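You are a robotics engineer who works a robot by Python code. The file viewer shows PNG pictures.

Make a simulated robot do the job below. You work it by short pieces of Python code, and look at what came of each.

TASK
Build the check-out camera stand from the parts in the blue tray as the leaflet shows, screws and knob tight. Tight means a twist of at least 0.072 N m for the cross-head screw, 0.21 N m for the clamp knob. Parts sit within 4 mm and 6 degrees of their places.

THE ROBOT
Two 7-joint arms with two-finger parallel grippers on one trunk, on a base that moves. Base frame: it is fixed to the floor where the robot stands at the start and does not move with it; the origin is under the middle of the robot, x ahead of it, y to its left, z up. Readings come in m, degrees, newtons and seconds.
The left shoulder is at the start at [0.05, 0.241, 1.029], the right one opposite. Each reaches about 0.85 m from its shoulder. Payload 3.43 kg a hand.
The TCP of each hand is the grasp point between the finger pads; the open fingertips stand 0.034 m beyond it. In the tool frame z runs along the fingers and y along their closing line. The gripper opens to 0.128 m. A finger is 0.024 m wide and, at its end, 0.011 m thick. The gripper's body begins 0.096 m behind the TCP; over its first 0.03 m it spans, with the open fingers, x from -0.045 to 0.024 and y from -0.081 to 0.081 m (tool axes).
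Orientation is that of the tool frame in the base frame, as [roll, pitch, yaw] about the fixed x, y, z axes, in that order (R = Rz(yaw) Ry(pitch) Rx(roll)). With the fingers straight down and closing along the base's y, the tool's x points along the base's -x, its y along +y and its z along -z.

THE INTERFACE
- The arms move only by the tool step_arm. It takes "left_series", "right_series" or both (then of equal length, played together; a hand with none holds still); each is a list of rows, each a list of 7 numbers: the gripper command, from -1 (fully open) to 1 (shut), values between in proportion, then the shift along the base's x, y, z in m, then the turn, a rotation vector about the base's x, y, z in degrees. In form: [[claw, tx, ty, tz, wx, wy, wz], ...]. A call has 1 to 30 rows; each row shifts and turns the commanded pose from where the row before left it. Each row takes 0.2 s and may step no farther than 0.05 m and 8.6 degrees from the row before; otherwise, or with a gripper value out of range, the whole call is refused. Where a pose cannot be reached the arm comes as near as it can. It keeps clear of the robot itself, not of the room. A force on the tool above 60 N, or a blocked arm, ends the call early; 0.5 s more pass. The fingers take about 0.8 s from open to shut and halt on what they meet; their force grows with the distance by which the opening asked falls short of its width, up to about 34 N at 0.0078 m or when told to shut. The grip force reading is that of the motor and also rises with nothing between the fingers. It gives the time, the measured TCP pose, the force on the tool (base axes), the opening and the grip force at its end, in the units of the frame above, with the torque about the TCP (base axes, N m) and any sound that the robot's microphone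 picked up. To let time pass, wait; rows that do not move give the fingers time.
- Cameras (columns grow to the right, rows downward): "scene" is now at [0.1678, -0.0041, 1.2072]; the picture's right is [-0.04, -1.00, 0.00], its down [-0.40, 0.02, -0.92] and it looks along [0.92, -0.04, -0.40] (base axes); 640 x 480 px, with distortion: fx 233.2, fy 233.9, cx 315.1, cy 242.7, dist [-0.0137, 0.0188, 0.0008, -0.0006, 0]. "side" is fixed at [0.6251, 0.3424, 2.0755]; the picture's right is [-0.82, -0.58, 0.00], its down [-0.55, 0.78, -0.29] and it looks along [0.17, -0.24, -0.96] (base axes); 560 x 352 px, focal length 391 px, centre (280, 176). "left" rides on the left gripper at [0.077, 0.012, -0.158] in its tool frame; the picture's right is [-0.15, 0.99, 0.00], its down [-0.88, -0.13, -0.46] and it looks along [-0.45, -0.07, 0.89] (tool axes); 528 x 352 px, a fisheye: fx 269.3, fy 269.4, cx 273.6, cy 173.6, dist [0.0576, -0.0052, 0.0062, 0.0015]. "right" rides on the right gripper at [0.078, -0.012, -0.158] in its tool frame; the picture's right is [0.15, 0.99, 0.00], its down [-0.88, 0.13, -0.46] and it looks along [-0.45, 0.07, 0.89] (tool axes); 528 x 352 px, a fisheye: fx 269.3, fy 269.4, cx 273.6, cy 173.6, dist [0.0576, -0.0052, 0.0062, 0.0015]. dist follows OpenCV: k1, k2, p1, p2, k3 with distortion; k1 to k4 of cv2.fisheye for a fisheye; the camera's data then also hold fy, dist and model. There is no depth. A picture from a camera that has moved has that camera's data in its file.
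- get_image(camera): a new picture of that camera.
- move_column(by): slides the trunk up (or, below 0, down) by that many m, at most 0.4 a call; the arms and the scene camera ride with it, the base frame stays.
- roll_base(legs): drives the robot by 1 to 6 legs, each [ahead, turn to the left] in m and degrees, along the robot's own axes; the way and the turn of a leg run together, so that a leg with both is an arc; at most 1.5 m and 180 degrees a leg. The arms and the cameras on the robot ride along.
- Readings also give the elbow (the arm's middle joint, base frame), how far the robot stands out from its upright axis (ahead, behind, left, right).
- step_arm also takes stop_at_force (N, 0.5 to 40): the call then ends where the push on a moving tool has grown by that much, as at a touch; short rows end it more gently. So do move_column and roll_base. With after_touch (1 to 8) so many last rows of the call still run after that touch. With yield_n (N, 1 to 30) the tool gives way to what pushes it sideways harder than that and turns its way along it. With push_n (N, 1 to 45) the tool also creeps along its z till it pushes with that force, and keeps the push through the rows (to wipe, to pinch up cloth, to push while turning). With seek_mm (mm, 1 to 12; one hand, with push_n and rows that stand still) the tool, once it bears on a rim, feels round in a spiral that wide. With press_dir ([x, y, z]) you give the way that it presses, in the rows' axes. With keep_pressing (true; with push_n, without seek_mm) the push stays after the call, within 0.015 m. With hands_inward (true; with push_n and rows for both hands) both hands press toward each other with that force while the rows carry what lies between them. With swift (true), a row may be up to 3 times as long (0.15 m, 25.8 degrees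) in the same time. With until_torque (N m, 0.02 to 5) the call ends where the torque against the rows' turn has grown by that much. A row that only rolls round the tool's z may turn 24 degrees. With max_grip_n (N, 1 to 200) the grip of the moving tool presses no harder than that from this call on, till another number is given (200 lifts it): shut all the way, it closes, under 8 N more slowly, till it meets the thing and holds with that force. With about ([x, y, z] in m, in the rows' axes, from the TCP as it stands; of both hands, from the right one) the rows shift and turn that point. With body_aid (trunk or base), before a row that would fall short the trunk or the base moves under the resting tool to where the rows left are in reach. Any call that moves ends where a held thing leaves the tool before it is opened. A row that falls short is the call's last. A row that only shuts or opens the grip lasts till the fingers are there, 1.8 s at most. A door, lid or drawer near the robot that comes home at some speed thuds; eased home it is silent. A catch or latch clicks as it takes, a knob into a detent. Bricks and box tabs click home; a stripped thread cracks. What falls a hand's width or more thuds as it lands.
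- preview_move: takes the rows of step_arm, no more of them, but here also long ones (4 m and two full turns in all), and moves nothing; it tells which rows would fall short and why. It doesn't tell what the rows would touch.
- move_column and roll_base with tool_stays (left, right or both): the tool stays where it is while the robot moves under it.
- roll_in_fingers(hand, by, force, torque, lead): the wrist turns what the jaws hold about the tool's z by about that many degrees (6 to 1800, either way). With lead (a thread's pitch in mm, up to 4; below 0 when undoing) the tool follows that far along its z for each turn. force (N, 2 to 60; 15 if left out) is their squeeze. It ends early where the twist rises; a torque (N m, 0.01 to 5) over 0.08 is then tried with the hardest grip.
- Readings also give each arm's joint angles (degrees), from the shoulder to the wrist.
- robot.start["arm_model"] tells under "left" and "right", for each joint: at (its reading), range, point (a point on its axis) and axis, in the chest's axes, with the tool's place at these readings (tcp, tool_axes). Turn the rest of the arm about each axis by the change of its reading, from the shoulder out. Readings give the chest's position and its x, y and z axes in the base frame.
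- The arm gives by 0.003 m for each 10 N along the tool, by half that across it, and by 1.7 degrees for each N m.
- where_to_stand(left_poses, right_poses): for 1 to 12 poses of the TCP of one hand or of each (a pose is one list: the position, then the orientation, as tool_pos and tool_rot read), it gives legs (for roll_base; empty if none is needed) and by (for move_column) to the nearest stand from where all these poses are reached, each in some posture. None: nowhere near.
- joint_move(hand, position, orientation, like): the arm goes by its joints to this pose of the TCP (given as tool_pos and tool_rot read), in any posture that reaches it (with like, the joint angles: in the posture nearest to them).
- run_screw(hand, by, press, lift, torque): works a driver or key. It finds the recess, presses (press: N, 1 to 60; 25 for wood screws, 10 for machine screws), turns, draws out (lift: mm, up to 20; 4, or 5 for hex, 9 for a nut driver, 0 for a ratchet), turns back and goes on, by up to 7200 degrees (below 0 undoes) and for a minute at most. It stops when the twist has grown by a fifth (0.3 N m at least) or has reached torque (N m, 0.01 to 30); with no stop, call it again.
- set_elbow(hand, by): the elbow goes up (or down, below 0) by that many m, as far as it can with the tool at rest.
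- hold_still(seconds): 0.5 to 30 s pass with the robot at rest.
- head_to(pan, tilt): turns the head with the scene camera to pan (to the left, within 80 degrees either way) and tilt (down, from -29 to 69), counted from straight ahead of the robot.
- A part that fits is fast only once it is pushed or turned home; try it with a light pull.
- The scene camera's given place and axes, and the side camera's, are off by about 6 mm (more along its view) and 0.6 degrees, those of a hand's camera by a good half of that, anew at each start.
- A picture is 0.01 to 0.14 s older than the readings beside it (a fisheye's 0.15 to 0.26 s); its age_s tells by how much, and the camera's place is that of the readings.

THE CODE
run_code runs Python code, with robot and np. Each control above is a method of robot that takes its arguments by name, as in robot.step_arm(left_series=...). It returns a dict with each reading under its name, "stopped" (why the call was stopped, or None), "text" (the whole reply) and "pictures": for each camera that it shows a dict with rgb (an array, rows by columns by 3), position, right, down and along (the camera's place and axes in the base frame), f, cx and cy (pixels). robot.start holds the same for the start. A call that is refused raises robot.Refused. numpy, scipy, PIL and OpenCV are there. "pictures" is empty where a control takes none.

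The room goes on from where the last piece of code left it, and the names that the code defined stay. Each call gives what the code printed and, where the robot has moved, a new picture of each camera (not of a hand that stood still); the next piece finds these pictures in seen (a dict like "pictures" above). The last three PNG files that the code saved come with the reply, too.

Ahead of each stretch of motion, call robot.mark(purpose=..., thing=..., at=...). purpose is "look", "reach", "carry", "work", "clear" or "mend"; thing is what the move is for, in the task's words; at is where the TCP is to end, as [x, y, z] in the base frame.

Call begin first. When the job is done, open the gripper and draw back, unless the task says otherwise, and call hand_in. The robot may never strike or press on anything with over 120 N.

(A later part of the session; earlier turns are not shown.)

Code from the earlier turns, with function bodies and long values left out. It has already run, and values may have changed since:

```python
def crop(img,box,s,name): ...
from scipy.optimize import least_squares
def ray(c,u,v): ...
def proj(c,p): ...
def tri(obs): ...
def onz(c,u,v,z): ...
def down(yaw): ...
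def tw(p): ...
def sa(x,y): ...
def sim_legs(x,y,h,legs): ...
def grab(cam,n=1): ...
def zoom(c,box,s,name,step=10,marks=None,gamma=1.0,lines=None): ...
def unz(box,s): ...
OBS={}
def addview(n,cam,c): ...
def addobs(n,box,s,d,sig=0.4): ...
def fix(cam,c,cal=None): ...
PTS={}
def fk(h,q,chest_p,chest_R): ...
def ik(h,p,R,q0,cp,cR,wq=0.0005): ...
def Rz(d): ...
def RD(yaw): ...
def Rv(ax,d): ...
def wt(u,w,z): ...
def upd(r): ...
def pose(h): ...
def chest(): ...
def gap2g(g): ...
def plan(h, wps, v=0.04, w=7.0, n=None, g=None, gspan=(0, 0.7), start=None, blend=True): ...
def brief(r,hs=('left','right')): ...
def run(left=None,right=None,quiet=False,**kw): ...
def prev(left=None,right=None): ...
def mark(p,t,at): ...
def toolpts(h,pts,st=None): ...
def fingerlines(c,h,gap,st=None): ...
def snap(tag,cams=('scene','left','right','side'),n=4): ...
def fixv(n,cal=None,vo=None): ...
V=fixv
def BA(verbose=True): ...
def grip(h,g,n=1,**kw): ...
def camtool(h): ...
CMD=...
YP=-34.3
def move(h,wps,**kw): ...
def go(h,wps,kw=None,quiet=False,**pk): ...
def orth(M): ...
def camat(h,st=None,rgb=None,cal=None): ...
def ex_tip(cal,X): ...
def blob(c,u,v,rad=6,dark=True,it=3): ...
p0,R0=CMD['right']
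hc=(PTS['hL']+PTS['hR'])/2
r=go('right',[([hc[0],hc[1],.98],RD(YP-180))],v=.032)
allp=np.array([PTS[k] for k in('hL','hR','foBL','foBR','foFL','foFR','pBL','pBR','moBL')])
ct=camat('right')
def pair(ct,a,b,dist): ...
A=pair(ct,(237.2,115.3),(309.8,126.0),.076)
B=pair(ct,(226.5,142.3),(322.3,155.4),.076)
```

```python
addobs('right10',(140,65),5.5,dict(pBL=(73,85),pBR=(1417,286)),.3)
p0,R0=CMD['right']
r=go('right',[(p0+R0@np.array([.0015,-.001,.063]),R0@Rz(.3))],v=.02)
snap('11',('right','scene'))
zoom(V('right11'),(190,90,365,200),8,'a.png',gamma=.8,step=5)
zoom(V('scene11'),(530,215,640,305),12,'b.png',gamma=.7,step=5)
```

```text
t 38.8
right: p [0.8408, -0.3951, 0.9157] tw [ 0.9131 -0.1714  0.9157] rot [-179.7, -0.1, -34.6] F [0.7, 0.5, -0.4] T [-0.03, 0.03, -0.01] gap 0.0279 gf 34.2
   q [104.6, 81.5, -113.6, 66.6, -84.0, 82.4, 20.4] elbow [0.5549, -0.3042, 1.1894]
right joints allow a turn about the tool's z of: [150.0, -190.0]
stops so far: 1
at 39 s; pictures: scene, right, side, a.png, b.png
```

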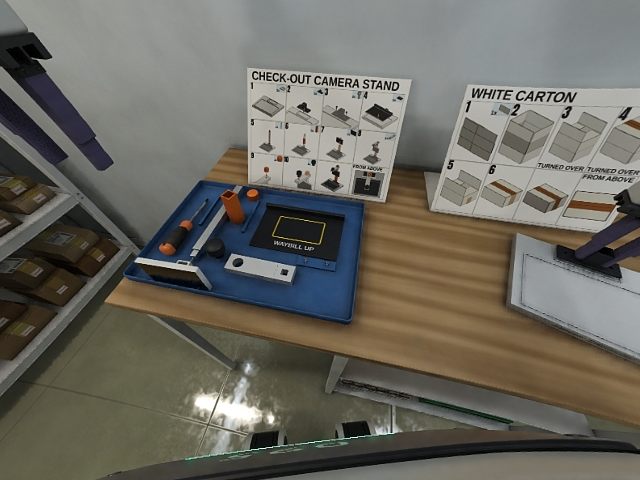

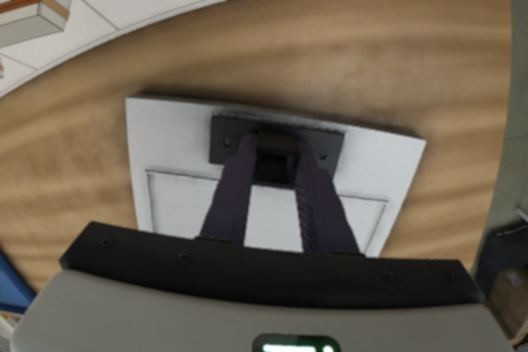

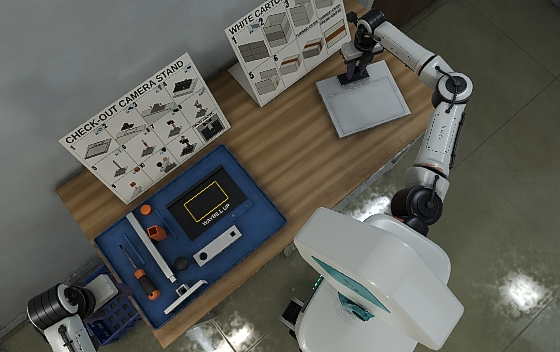

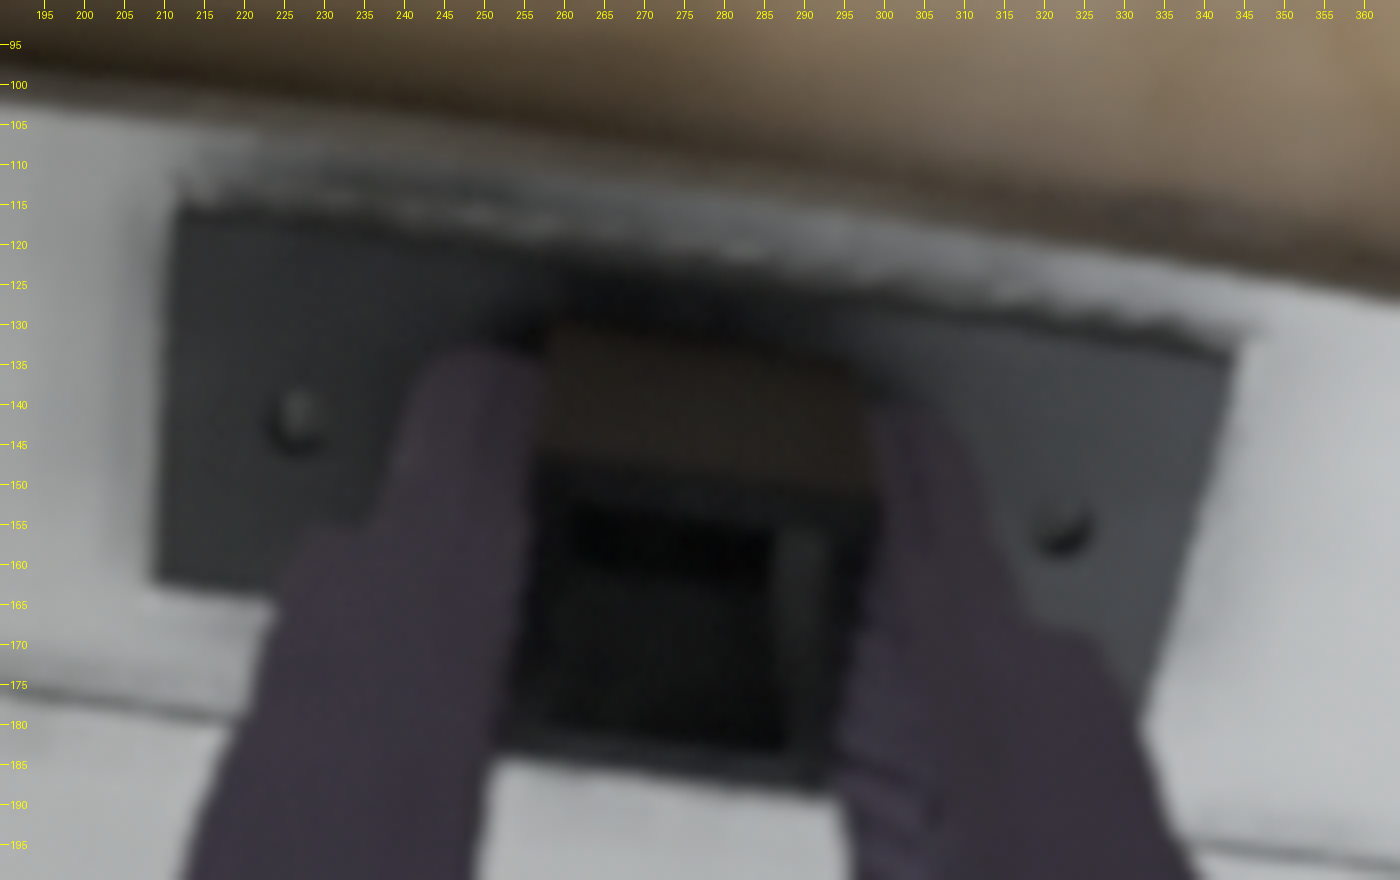

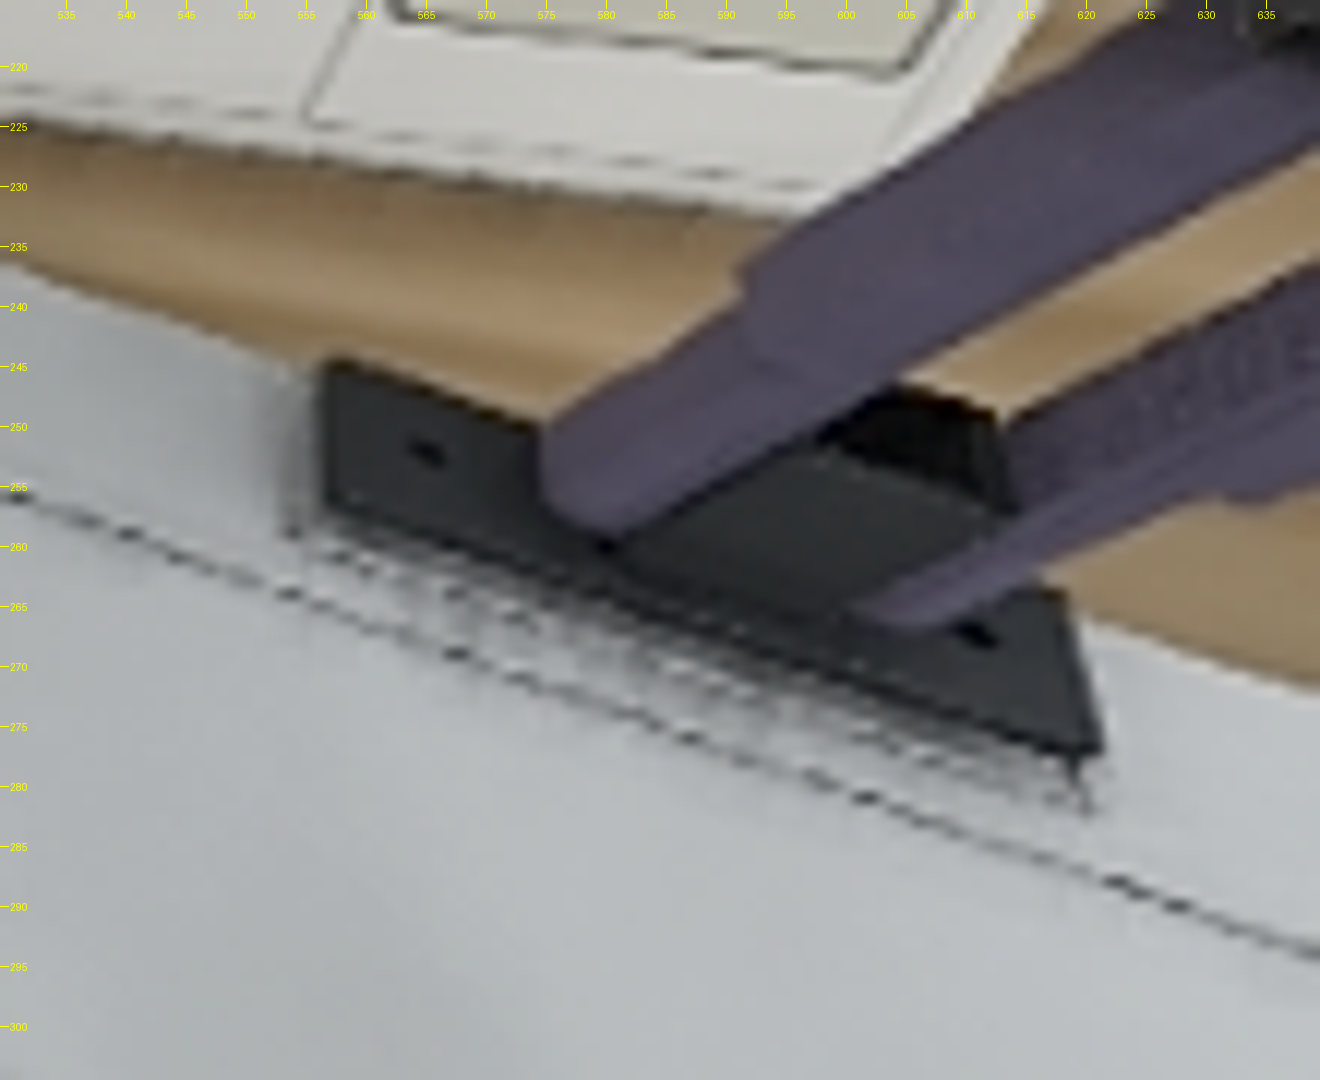

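```python
from scipy.ndimage import map_coordinates, gaussian_filter
def edgefit(views,model,x0,sig,rng=(4,2,1.5),ns=14,show=None,minc=4,verbose=False):
    # views: list of cams; model(x)->list (per view) or one list of polylines/segments (A,B[,sign]); returns x
    x=np.array(x0,float);sig=np.array(sig,float)
    imgs=[gaussian_filter(c['rgb'].astype(float),(.6,.6,0)) for c in views]
    def segs(x,i):
        m=model(x);return m[i] if isinstance(m,dict) else m
    ts=np.linspace(.08,.92,ns)
    def samp(x,i):
        S=segs(x,i)
        Pp=np.concatenate([s[0]+np.outer(ts,np.array(s[1])-s[0]) for s in S]);D=np.concatenate([np.tile((np.array(s[1])-s[0])*1e-2,(ns,1)) for s in S])
        return Pp,D
    for rg in rng:
        M=[]
        for i,c in enumerate(views):
            Pp,D=samp(x,i);q=proj(c,Pp);t=proj(c,Pp+D)-q;t/=np.linalg.norm(t,axis=1)[:,None];nn=np.stack([-t[:,1],t[:,0]],1)
            o=np.arange(-rg-.5,rg+.51,.1);XY=q[:,None]+o[None,:,None]*nn[:,None]
            pr=np.stack([map_coordinates(imgs[i][...,k],[XY[...,1],XY[...,0]],order=3,mode='nearest') for k in range(3)],-1)
            g=np.linalg.norm(pr[:,10:]-pr[:,:-10],axis=-1);j=g.argmax(1);oo=o[5:-5][j]
            ok=(g.max(1)>minc)&(j>0)&(j<g.shape[1]-1)&(q[:,0]>2)&(q[:,1]>2)&(q[:,0]<c['rgb'].shape[1]-3)&(q[:,1]<c['rgb'].shape[0]-3)
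            M.append((q+oo[:,None]*nn,nn,ok))
        def res(z):
            r=[(((proj(c,samp(z,i)[0])-M[i][0])*M[i][1]).sum(1))[M[i][2]]/.3 for i,c in enumerate(views)]
            return np.concatenate(r+[(z-x0)/sig])
        s=least_squares(res,x,loss='cauchy',f_scale=1.2,x_scale=sig);x=s.x
    if verbose: print('n',sum(m[2].sum() for m in M),'med px',np.median(np.abs(s.fun[:-len(x)]))*.3)
    if show:
        for i,(box,sc_,name,gm) in show.items():
            ln=[proj(views[i],np.linspace(s_[0],s_[1],8)) for s_ in segs(x,i)]
            zoom(views[i],box,sc_,name,lines=ln,gamma=gm)
    return x
def T2(x,y,z,a): 
    R=Rz(a);return lambda *p:np.array([x,y,z])+R@np.array(p,float)
def plate_model(x):  # in the tool frame: origin between the holes
    T=T2(*x[:4]);b=x[4];w=.13
    return [(T(b,-w,0),T(b,-.06,0)),(T(b,.06,0),T(b,w,0)),(T(b,-w,0),T(b-.12,-w,0)),(T(b,w,0),T(b-.12,w,0))]
c10=camat('right',rgb=V('right10')['rgb']);c11=camat('right',rgb=V('right11')['rgb'])
print(edgefit([c10],plate_model,[.0017,-.0006,.112,.38,.029],[.003,.003,.003,1,1e-5],verbose=True))
print(edgefit([c11],plate_model,[.0,0,.048,.0,.029],[.003,.003,.003,1,1e-5],verbose=True,show={0:((110,80,440,250),4,'a.png',1)}))
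```

```text
n 56 med px 0.05173826731374471
[ 0.0011 -0.0005  0.1114  0.3348  0.029 ]
n 56 med px 0.01868476824035536
[-0.0032  0.0019  0.0487  0.0289  0.029 ]
at 39 s; pictures: a.png
```

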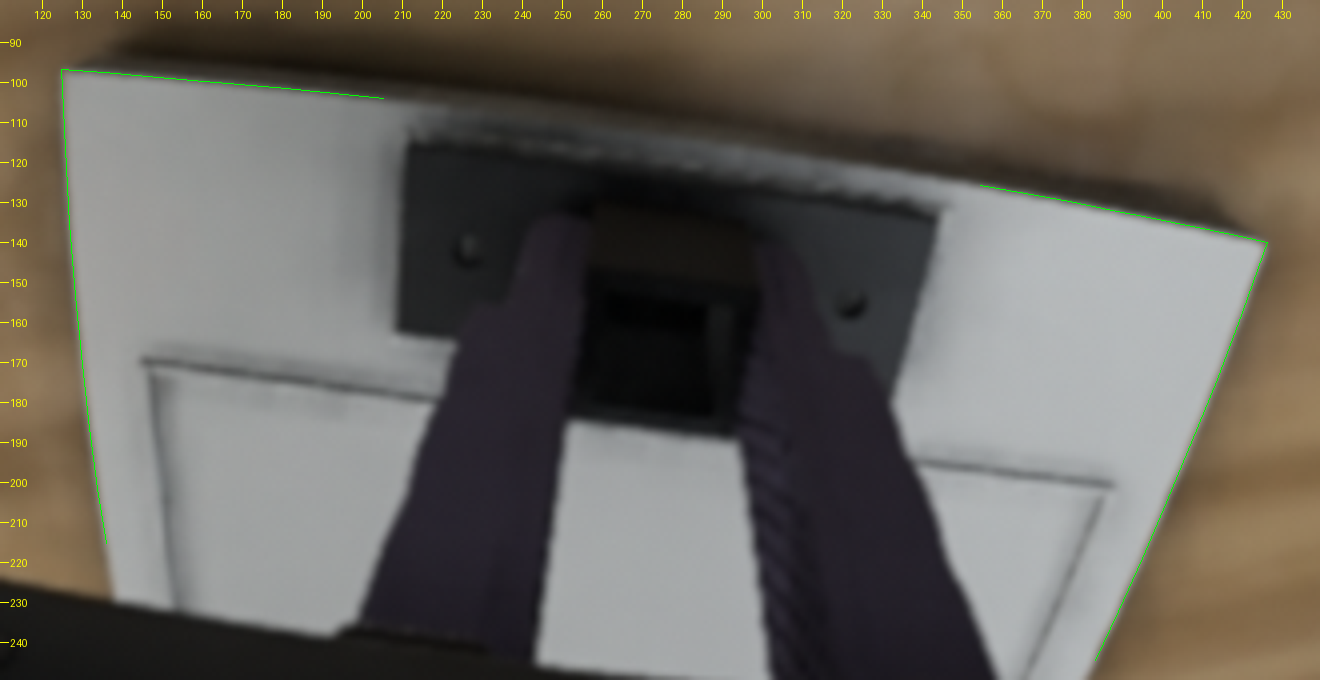

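```python
def plate_in_tool(x0,n=3):
    c=grab('right',n);ct=camat('right',rgb=c['rgb'])
    return edgefit([ct],plate_model,[*x0,.028],[.004,.004,.004,1,1e-5],rng=(6,3,1.5)),c
def nudge(h,d,dR=None,n=2,kw=None,quiet=False,g=None):
    p0,R0=CMD[h];return go(h,[(p0+np.array(d),R0 if dR is None else dR@R0)],n=n,kw=kw,quiet=quiet,g=g)
R0=CMD['right'][1]
r=nudge('right',R0@np.array([-.0025,.0014,.003]))
x,c=plate_in_tool([0,0,.0457,0]);print(x)
```

```text
t 39.5
right: p [0.8375, -0.3938, 0.9133] tw [ 0.9095 -0.171   0.9133] rot [-179.7, -0.1, -34.5] F [0.8, 2.2, -0.3] T [0.04, 0.02, -0.05] gap 0.0279 gf 33.8
   q [104.4, 82.2, -113.6, 67.4, -84.2, 82.1, 20.5] elbow [0.5485, -0.303, 1.1897]
right joints allow a turn about the tool's z of: [150.0, -190.0]
stops so far: 1
[-0.0005  0.0008  0.0464  0.0891  0.028 ]
at 39 s; pictures: scene, right, side
```

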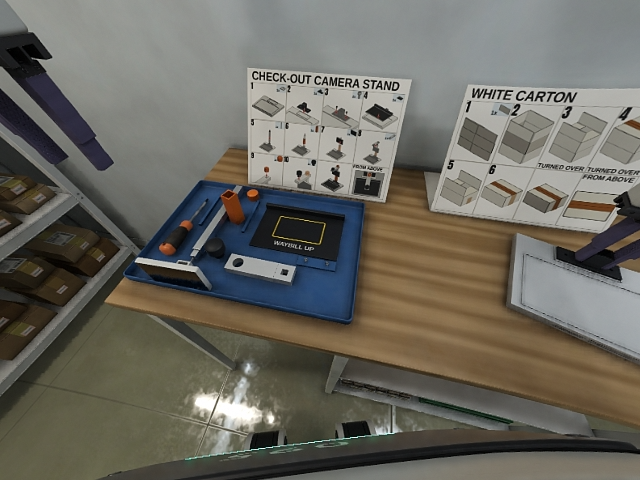

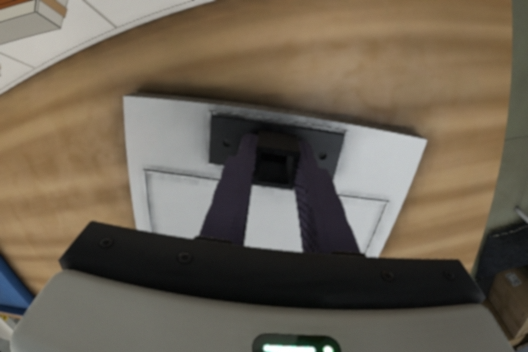

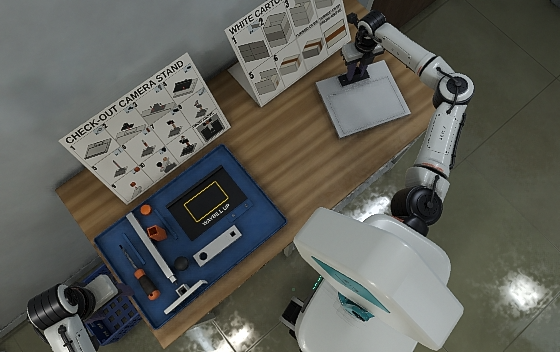

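```python
R0=CMD['right'][1]
r=nudge('right',R0@np.array([-.0009,.0004,.009]),n=6,kw=dict(stop_at_force=5))
x,c=plate_in_tool([0,0,.042,0]);print(x)
zoom(c,(190,90,365,200),8,'a.png',gamma=.7,step=5)
```

```text
t 40.9
right: p [0.8372, -0.3941, 0.911] tw [ 0.9093 -0.1714  0.911 ] rot [-179.7, 0.0, -34.5] F [0.7, 1.3, 0.9] T [-0.01, -0.01, -0.04] gap 0.0279 gf 33.7
   q [104.0, 82.2, -113.4, 67.6, -84.3, 81.8, 20.7] elbow [0.5485, -0.303, 1.1897]
right joints allow a turn about the tool's z of: [150.0, -190.0]
stops so far: 1
stopped in row 5 (right hand): the force on the tool changed by as much as was asked; the commanded pose now lies on the row's line, as far along as the tool got
[ 0.0008  0.0002  0.0436 -0.0045  0.028 ]
at 41 s; pictures: scene, side, a.png
```

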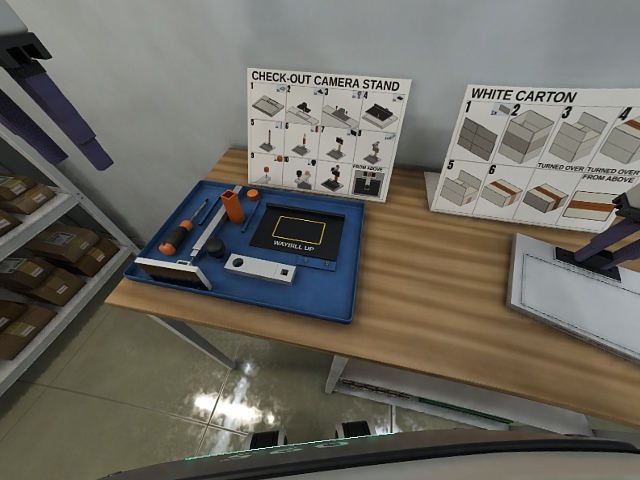

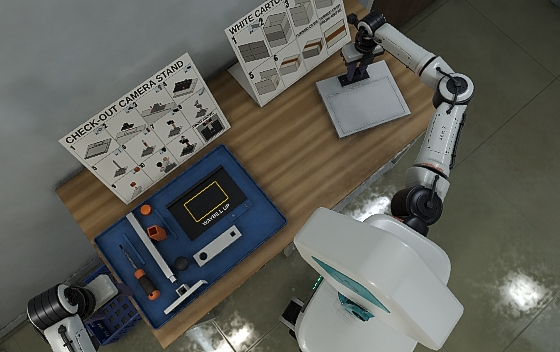

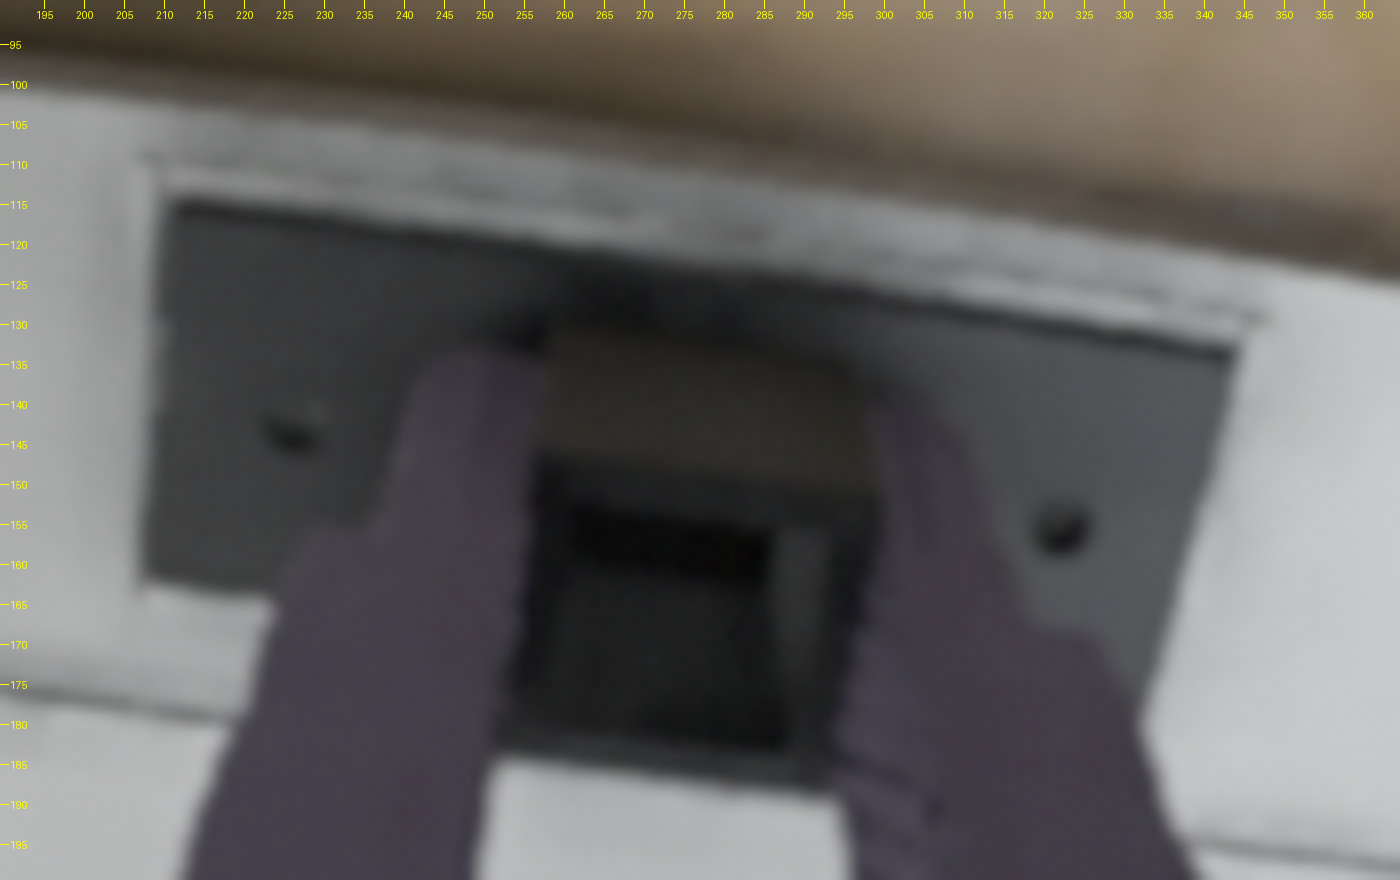

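```python
snap('12',('right','scene','side'),n=8)
zoom(V('scene12'),(540,230,635,295),15,'a.png',gamma=.7,step=5)
zoom(V('scene2'),(540,230,635,295),15,'b.png',gamma=.7,step=5)
print(robot.hold_still(seconds=0.5)['right_wrist_force'])
```

```text
[2.3, 1.7, -0.8]
at 41 s; pictures: scene, side, a.png, b.png
```

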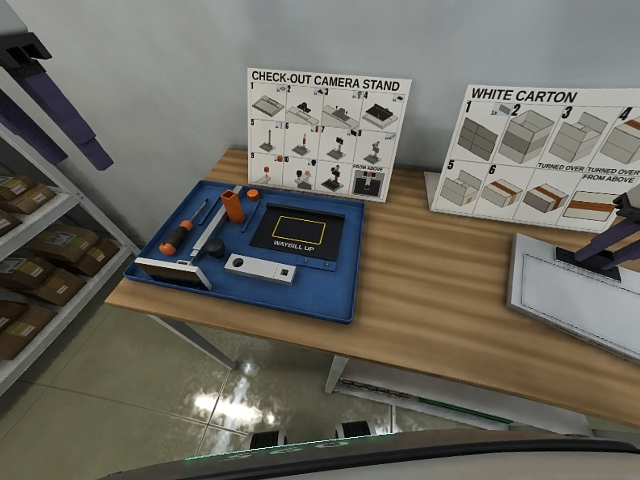

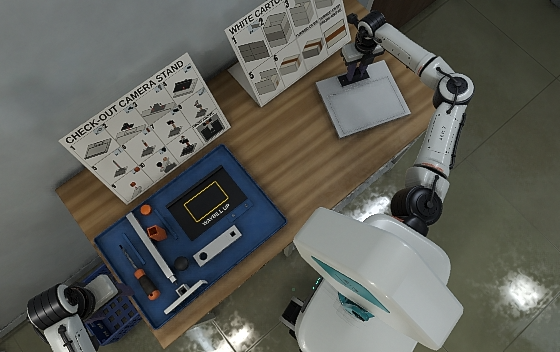

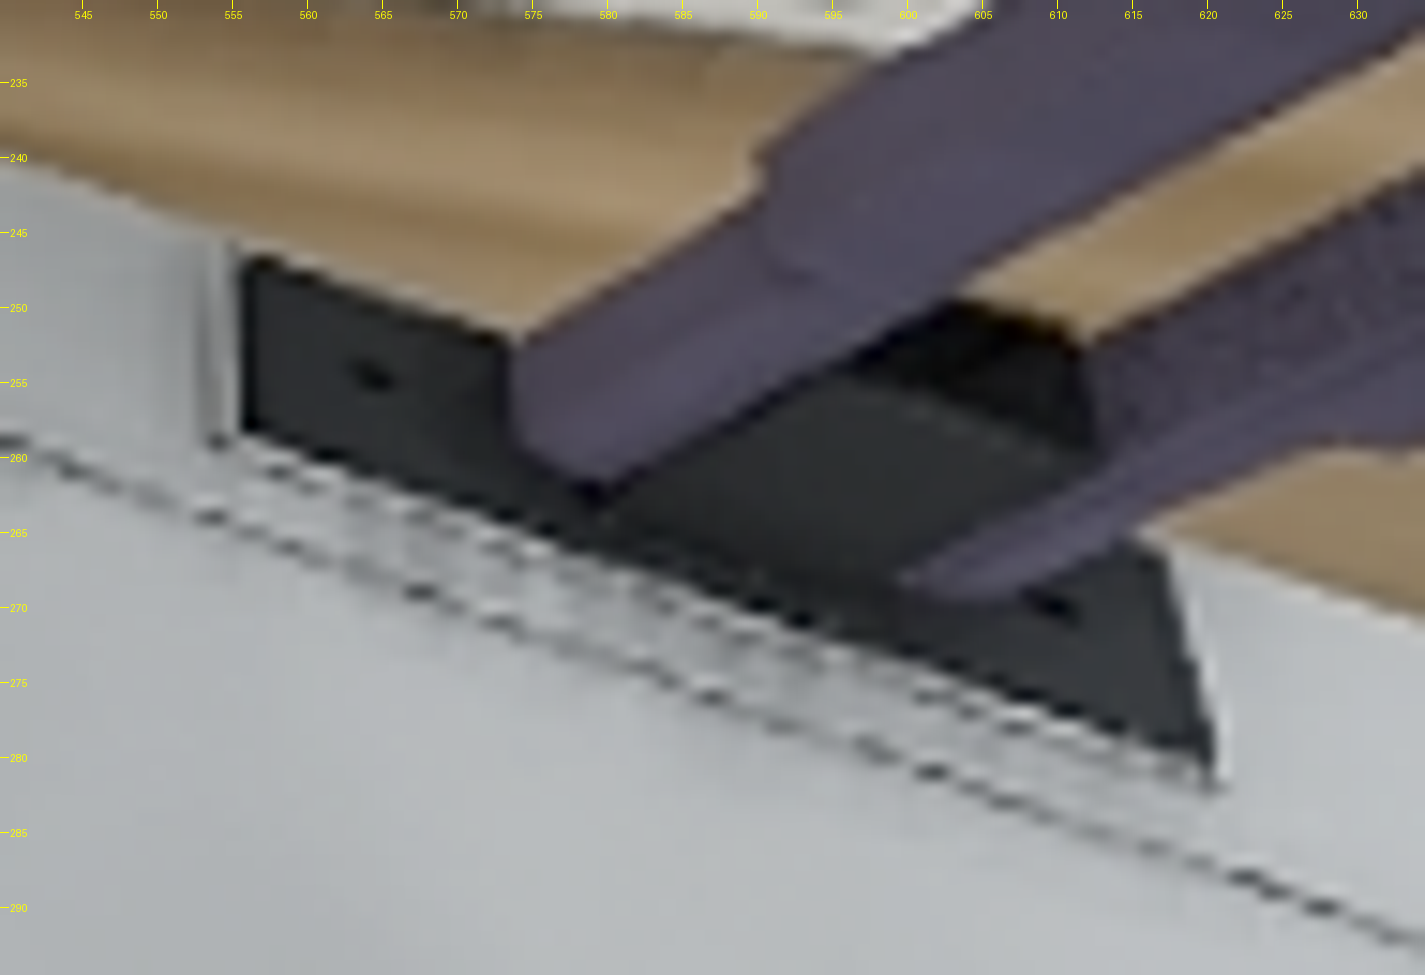

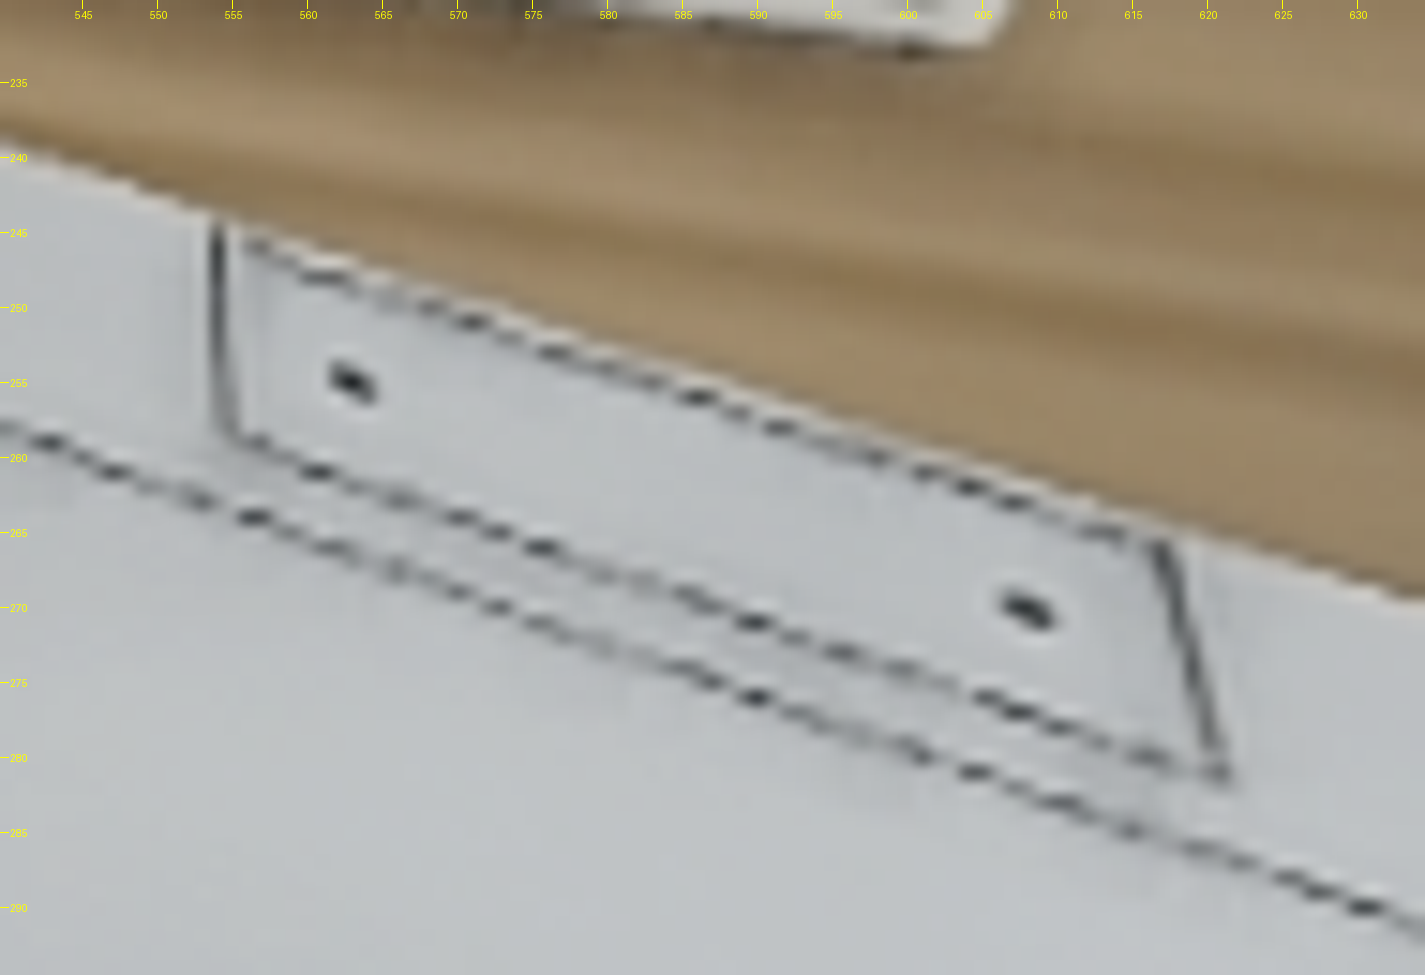

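```python
R0=CMD['right'][1]
mark('work','press the foot into its pocket',[.8372,-.394,.908])
r=nudge('right',R0@np.array([.0002,-.0003,.006]),n=6,kw=dict(stop_at_force=9))
x,c=plate_in_tool([0,0,.042,0]);print(x)
zoom(c,(190,90,365,200),8,'a.png',gamma=.7,step=5)
```

```text
t 43.2
right: p [0.8373, -0.3942, 0.911] tw [ 0.9095 -0.1714  0.911 ] rot [-179.7, 0.0, -34.6] F [0.5, 2.9, 2.4] T [-0.03, 0.01, -0.01] gap 0.0279 gf 34.0
   q [103.7, 82.1, -113.2, 67.4, -84.2, 81.8, 20.6] elbow [0.5545, -0.3005, 1.1867]
right joints allow a turn about the tool's z of: [150.0, -190.0]
stops so far: 1
stopped in row 6 (right hand): the force on the tool changed by as much as was asked; the commanded pose now lies on the row's line, as far along as the tool got
[ 0.0007  0.0003  0.0437 -0.0183  0.028 ]
at 43 s; pictures: scene, side, a.png
```

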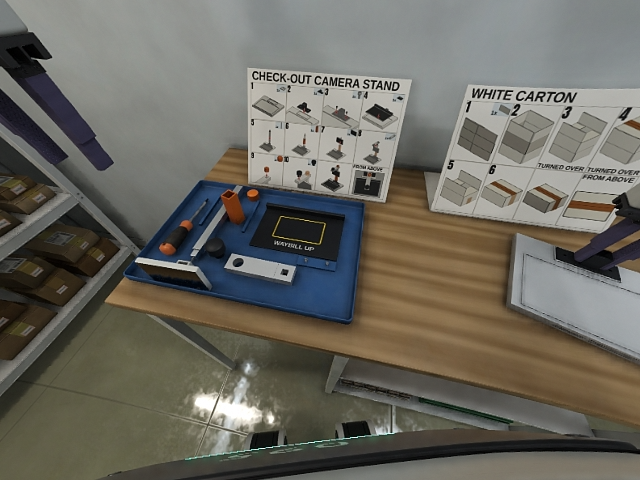

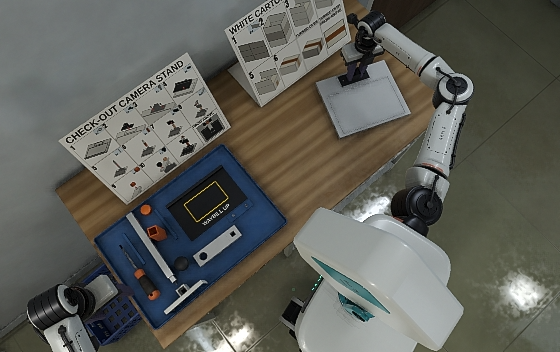

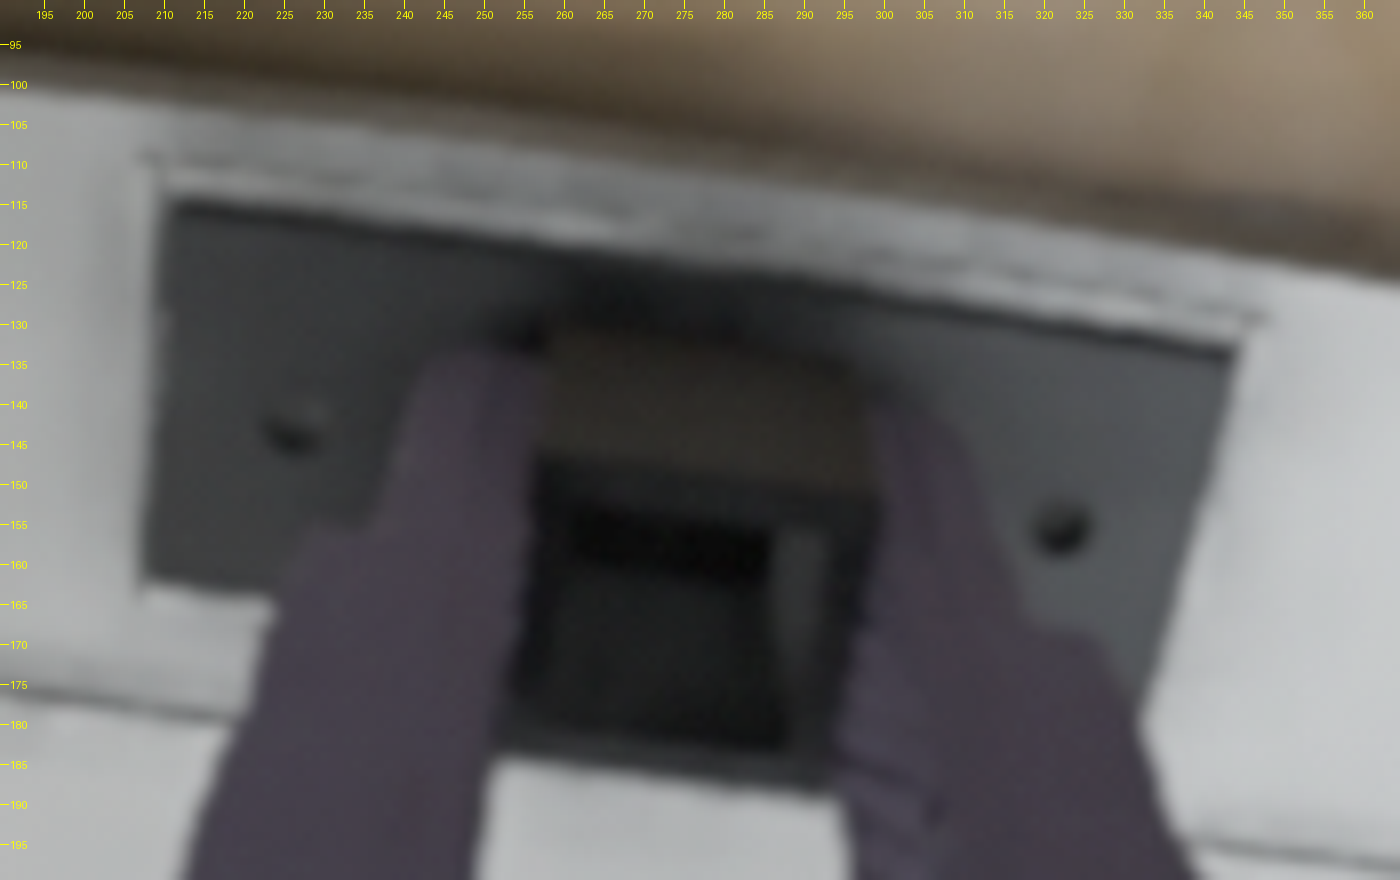

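```python
zoom(V('scene1'),(220,360,290,390),20,'a.png',gamma=.6,step=5)
zoom(V('right4'),(360,10,480,90),11,'b.png',gamma=.6,step=5)
zoom(V('right6'),(25,135,100,175),18,'c.png',gamma=.6,step=5)
```

```text
at 43 s; pictures: a.png, b.png, c.png
```

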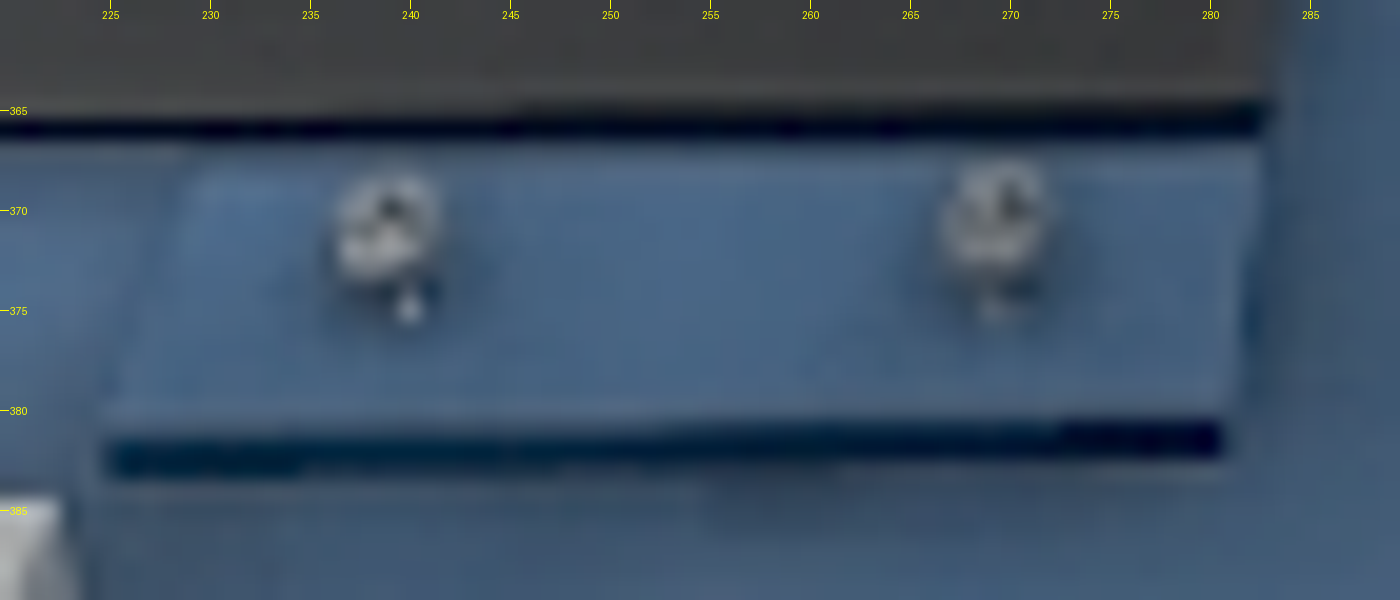

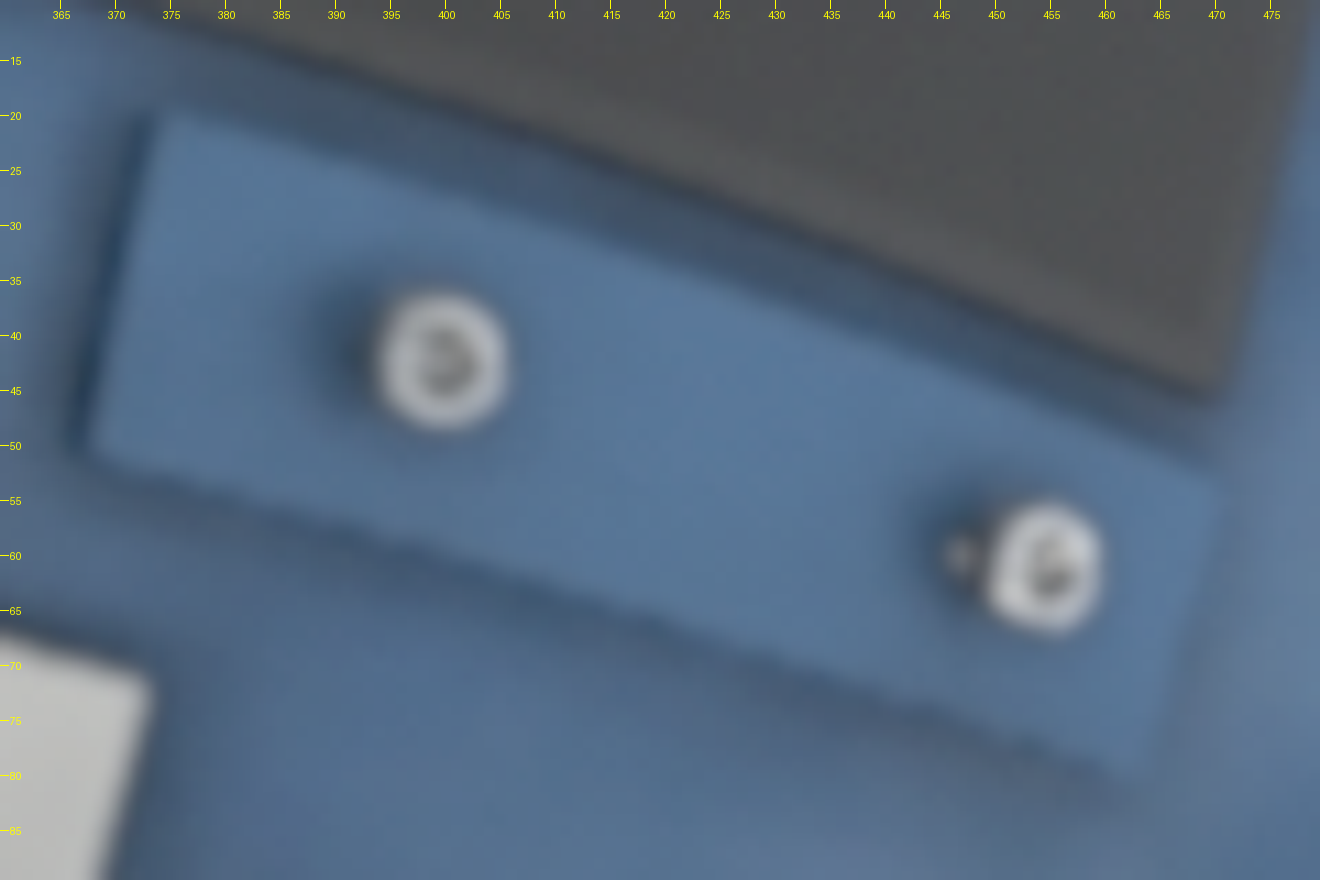

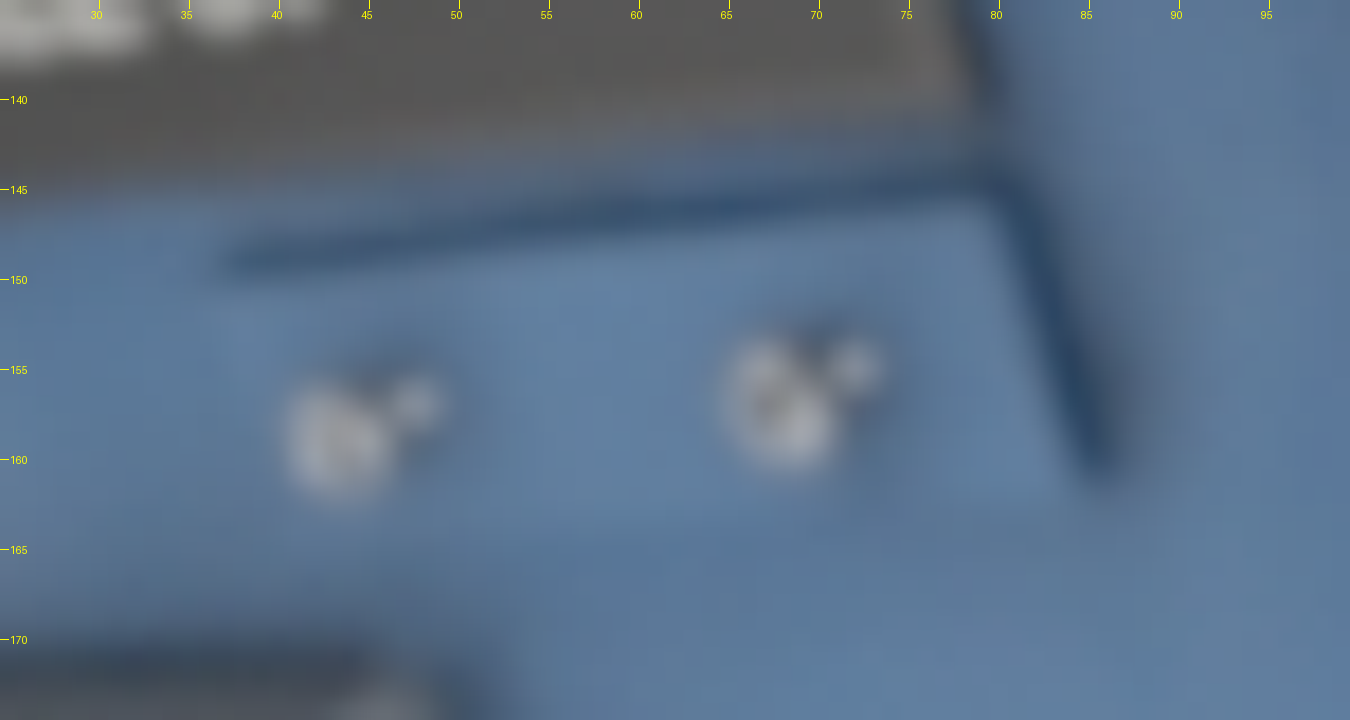

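```python
addobs('scene1',(220,360),20,dict(stNR=(1228,418),stNL=(105,436),stFR=(1262,150),sL=(388,215),sR=(997,203)),.3)
addobs('right4',(360,10),11,dict(stFL=(163,112),stNL=(92,455),stFR=(1222,470),stNR=(1135,775),sL=(445,360),sR=(1050,566)),.3)
addobs('right6',(25,135),18,dict(stFR=(995,205),stNR=(1075,480),sL=(335,445),sR=(775,407)),.4)
addobs('right3',(170,15),5.5,dict(stFL=(991,63),stNL=(961,188),stFR=(1422,190),stNR=(1390,310)),.4)
BA()
for k in('stNR','stNL','stFR','stFL','sL','sR','hL','hR','fhL','yNL','mNL','pBL','pBR','ghL'): print(k,PTS[k],tw(PTS[k]))
```

```text
scene [ 3.5635 -4.6414  4.377 ] [ 0.029   0.2728 -0.0513]
side [ 0.4636 -0.6164 -0.1125] [-0.1247 -0.0755 -0.0168]
left [ 0.0908 -0.049   2.3076] [-0.0685 -0.1697  0.1308]
right [-0.2445 -0.2952  1.4535] [-0.1181 -0.0557  0.0915]
scene1 rms 0.41 [ 0.2 -0.2 -0. ] [('aNL', array([-1.3,  0.5]))]
right1 rms 0.35 [-0.3  0.1  0. ] []
side0 rms 0.35 [-0. -0.  0.] []
scene0 rms 0.36 [ 0.1  0.2 -0.1] []
left1 rms 0.32 [ 0.1 -0.4  0.1] []
scene2 rms 0.25 [-0.2  0.2  0. ] []
left2 rms 0.46 [0.1 0.4 0.2] []
right3 rms 0.43 [ 0.5 -0.   0.5] []
left3 rms 0.36 [-0.2 -0.  -0.2] []
right4 rms 0.22 [-0.8  0.2 -0.2] []
right6 rms 0.36 [ 0.1  0.1 -0.2] []
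scene6 rms 0.19 [-0.1 -0.2  0.2] []
side6 rms 0.19 [ 0.  0. -0.] []
right10 rms 0.05 [-0.3 -0.  -0. ] []
stNR [0.8531 0.1694 0.8598] [0.7833 0.3781 0.8598]
stNL [0.8763 0.2554 0.8603] [0.7842 0.4672 0.8603]
stFR [0.8761 0.1629 0.8599] [0.8072 0.3776 0.8599]
stFL [0.8991 0.248  0.8567] [0.8081 0.4657 0.8567]
sL [0.8826 0.2334 0.8683] [0.7958 0.4475 0.8683]
sR [0.8695 0.1853 0.8685] [0.7952 0.3976 0.8685]
hL [ 0.8593 -0.3648  0.8671] [ 0.9234 -0.1374  0.8671]
hR [ 0.816  -0.4273  0.867 ] [ 0.8971 -0.2088  0.867 ]
fhL [0.8195 0.3681 0.86  ] [0.7009 0.562  0.86  ]
yNL [0.9655 0.316  0.8592] [0.8553 0.5482 0.8592]
mNL [0.9413 0.3722 0.857 ] [0.8177 0.5965 0.857 ]
pBL [ 0.9348 -0.3043  0.8668] [ 0.9812 -0.06    0.8668]
pBR [ 0.7867 -0.5193  0.8678] [ 0.8919 -0.3053  0.8678]
ghL [ 0.8005 -0.0151  0.8569] [0.7786 0.1863 0.8569]
at 43 s; pictures: none, as the robot has not moved
```

```python
CMD['right']=(np.array([.8373,-.3942,.9105]),CMD['right'][1])
p0,R0=CMD['right']
mark('clear','foot (column socket)',p0+[0,0,.05])
r=grip('right',gap2g(.042),quiet=True)
s=PTS['sR']
rows1=plan('right',[(p0+[0,0,.055],R0),(np.array([s[0],s[1]-.06,.965]),RD(-196)),(np.array([s[0],s[1],.925]),RD(-194.5))],start=CMD['right'],g=gap2g(.022),gspan=(.35,.8))
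print(len(rows1))
mark('reach','first cross-head screw',[s[0],s[1],.896])
r=run(right=rows1);CMD['right']=(np.array([s[0],s[1],.925]),RD(-194.5))
snap('13',('right','scene'))
zoom(V('right13'),(200,85,360,185),9,'a.png',gamma=.7,step=5,marks=proj(V('right13'),[PTS[k] for k in('sL','sR','stNR','stNL','stFR')]))
zoom(V('scene13'),(540,230,635,295),15,'b.png',gamma=.7,step=5)
```

```text
22
t 49.2
right: p [0.8698, 0.185, 0.9243] tw [0.7955 0.3974 0.9243] rot [179.8, -0.2, -14.5] F [0.4, -0.2, -0.1] T [-0.02, -0.02, -0.03] gap 0.0229 gf 0.0
   q [99.4, 22.4, -105.6, 98.4, -83.1, 77.1, 90.2] elbow [0.7776, -0.0933, 1.2279]
right joints allow a turn about the tool's z of: [80.0, -260.0]
stops so far: 1
at 49 s; pictures: scene, right, side, a.png, b.png
```

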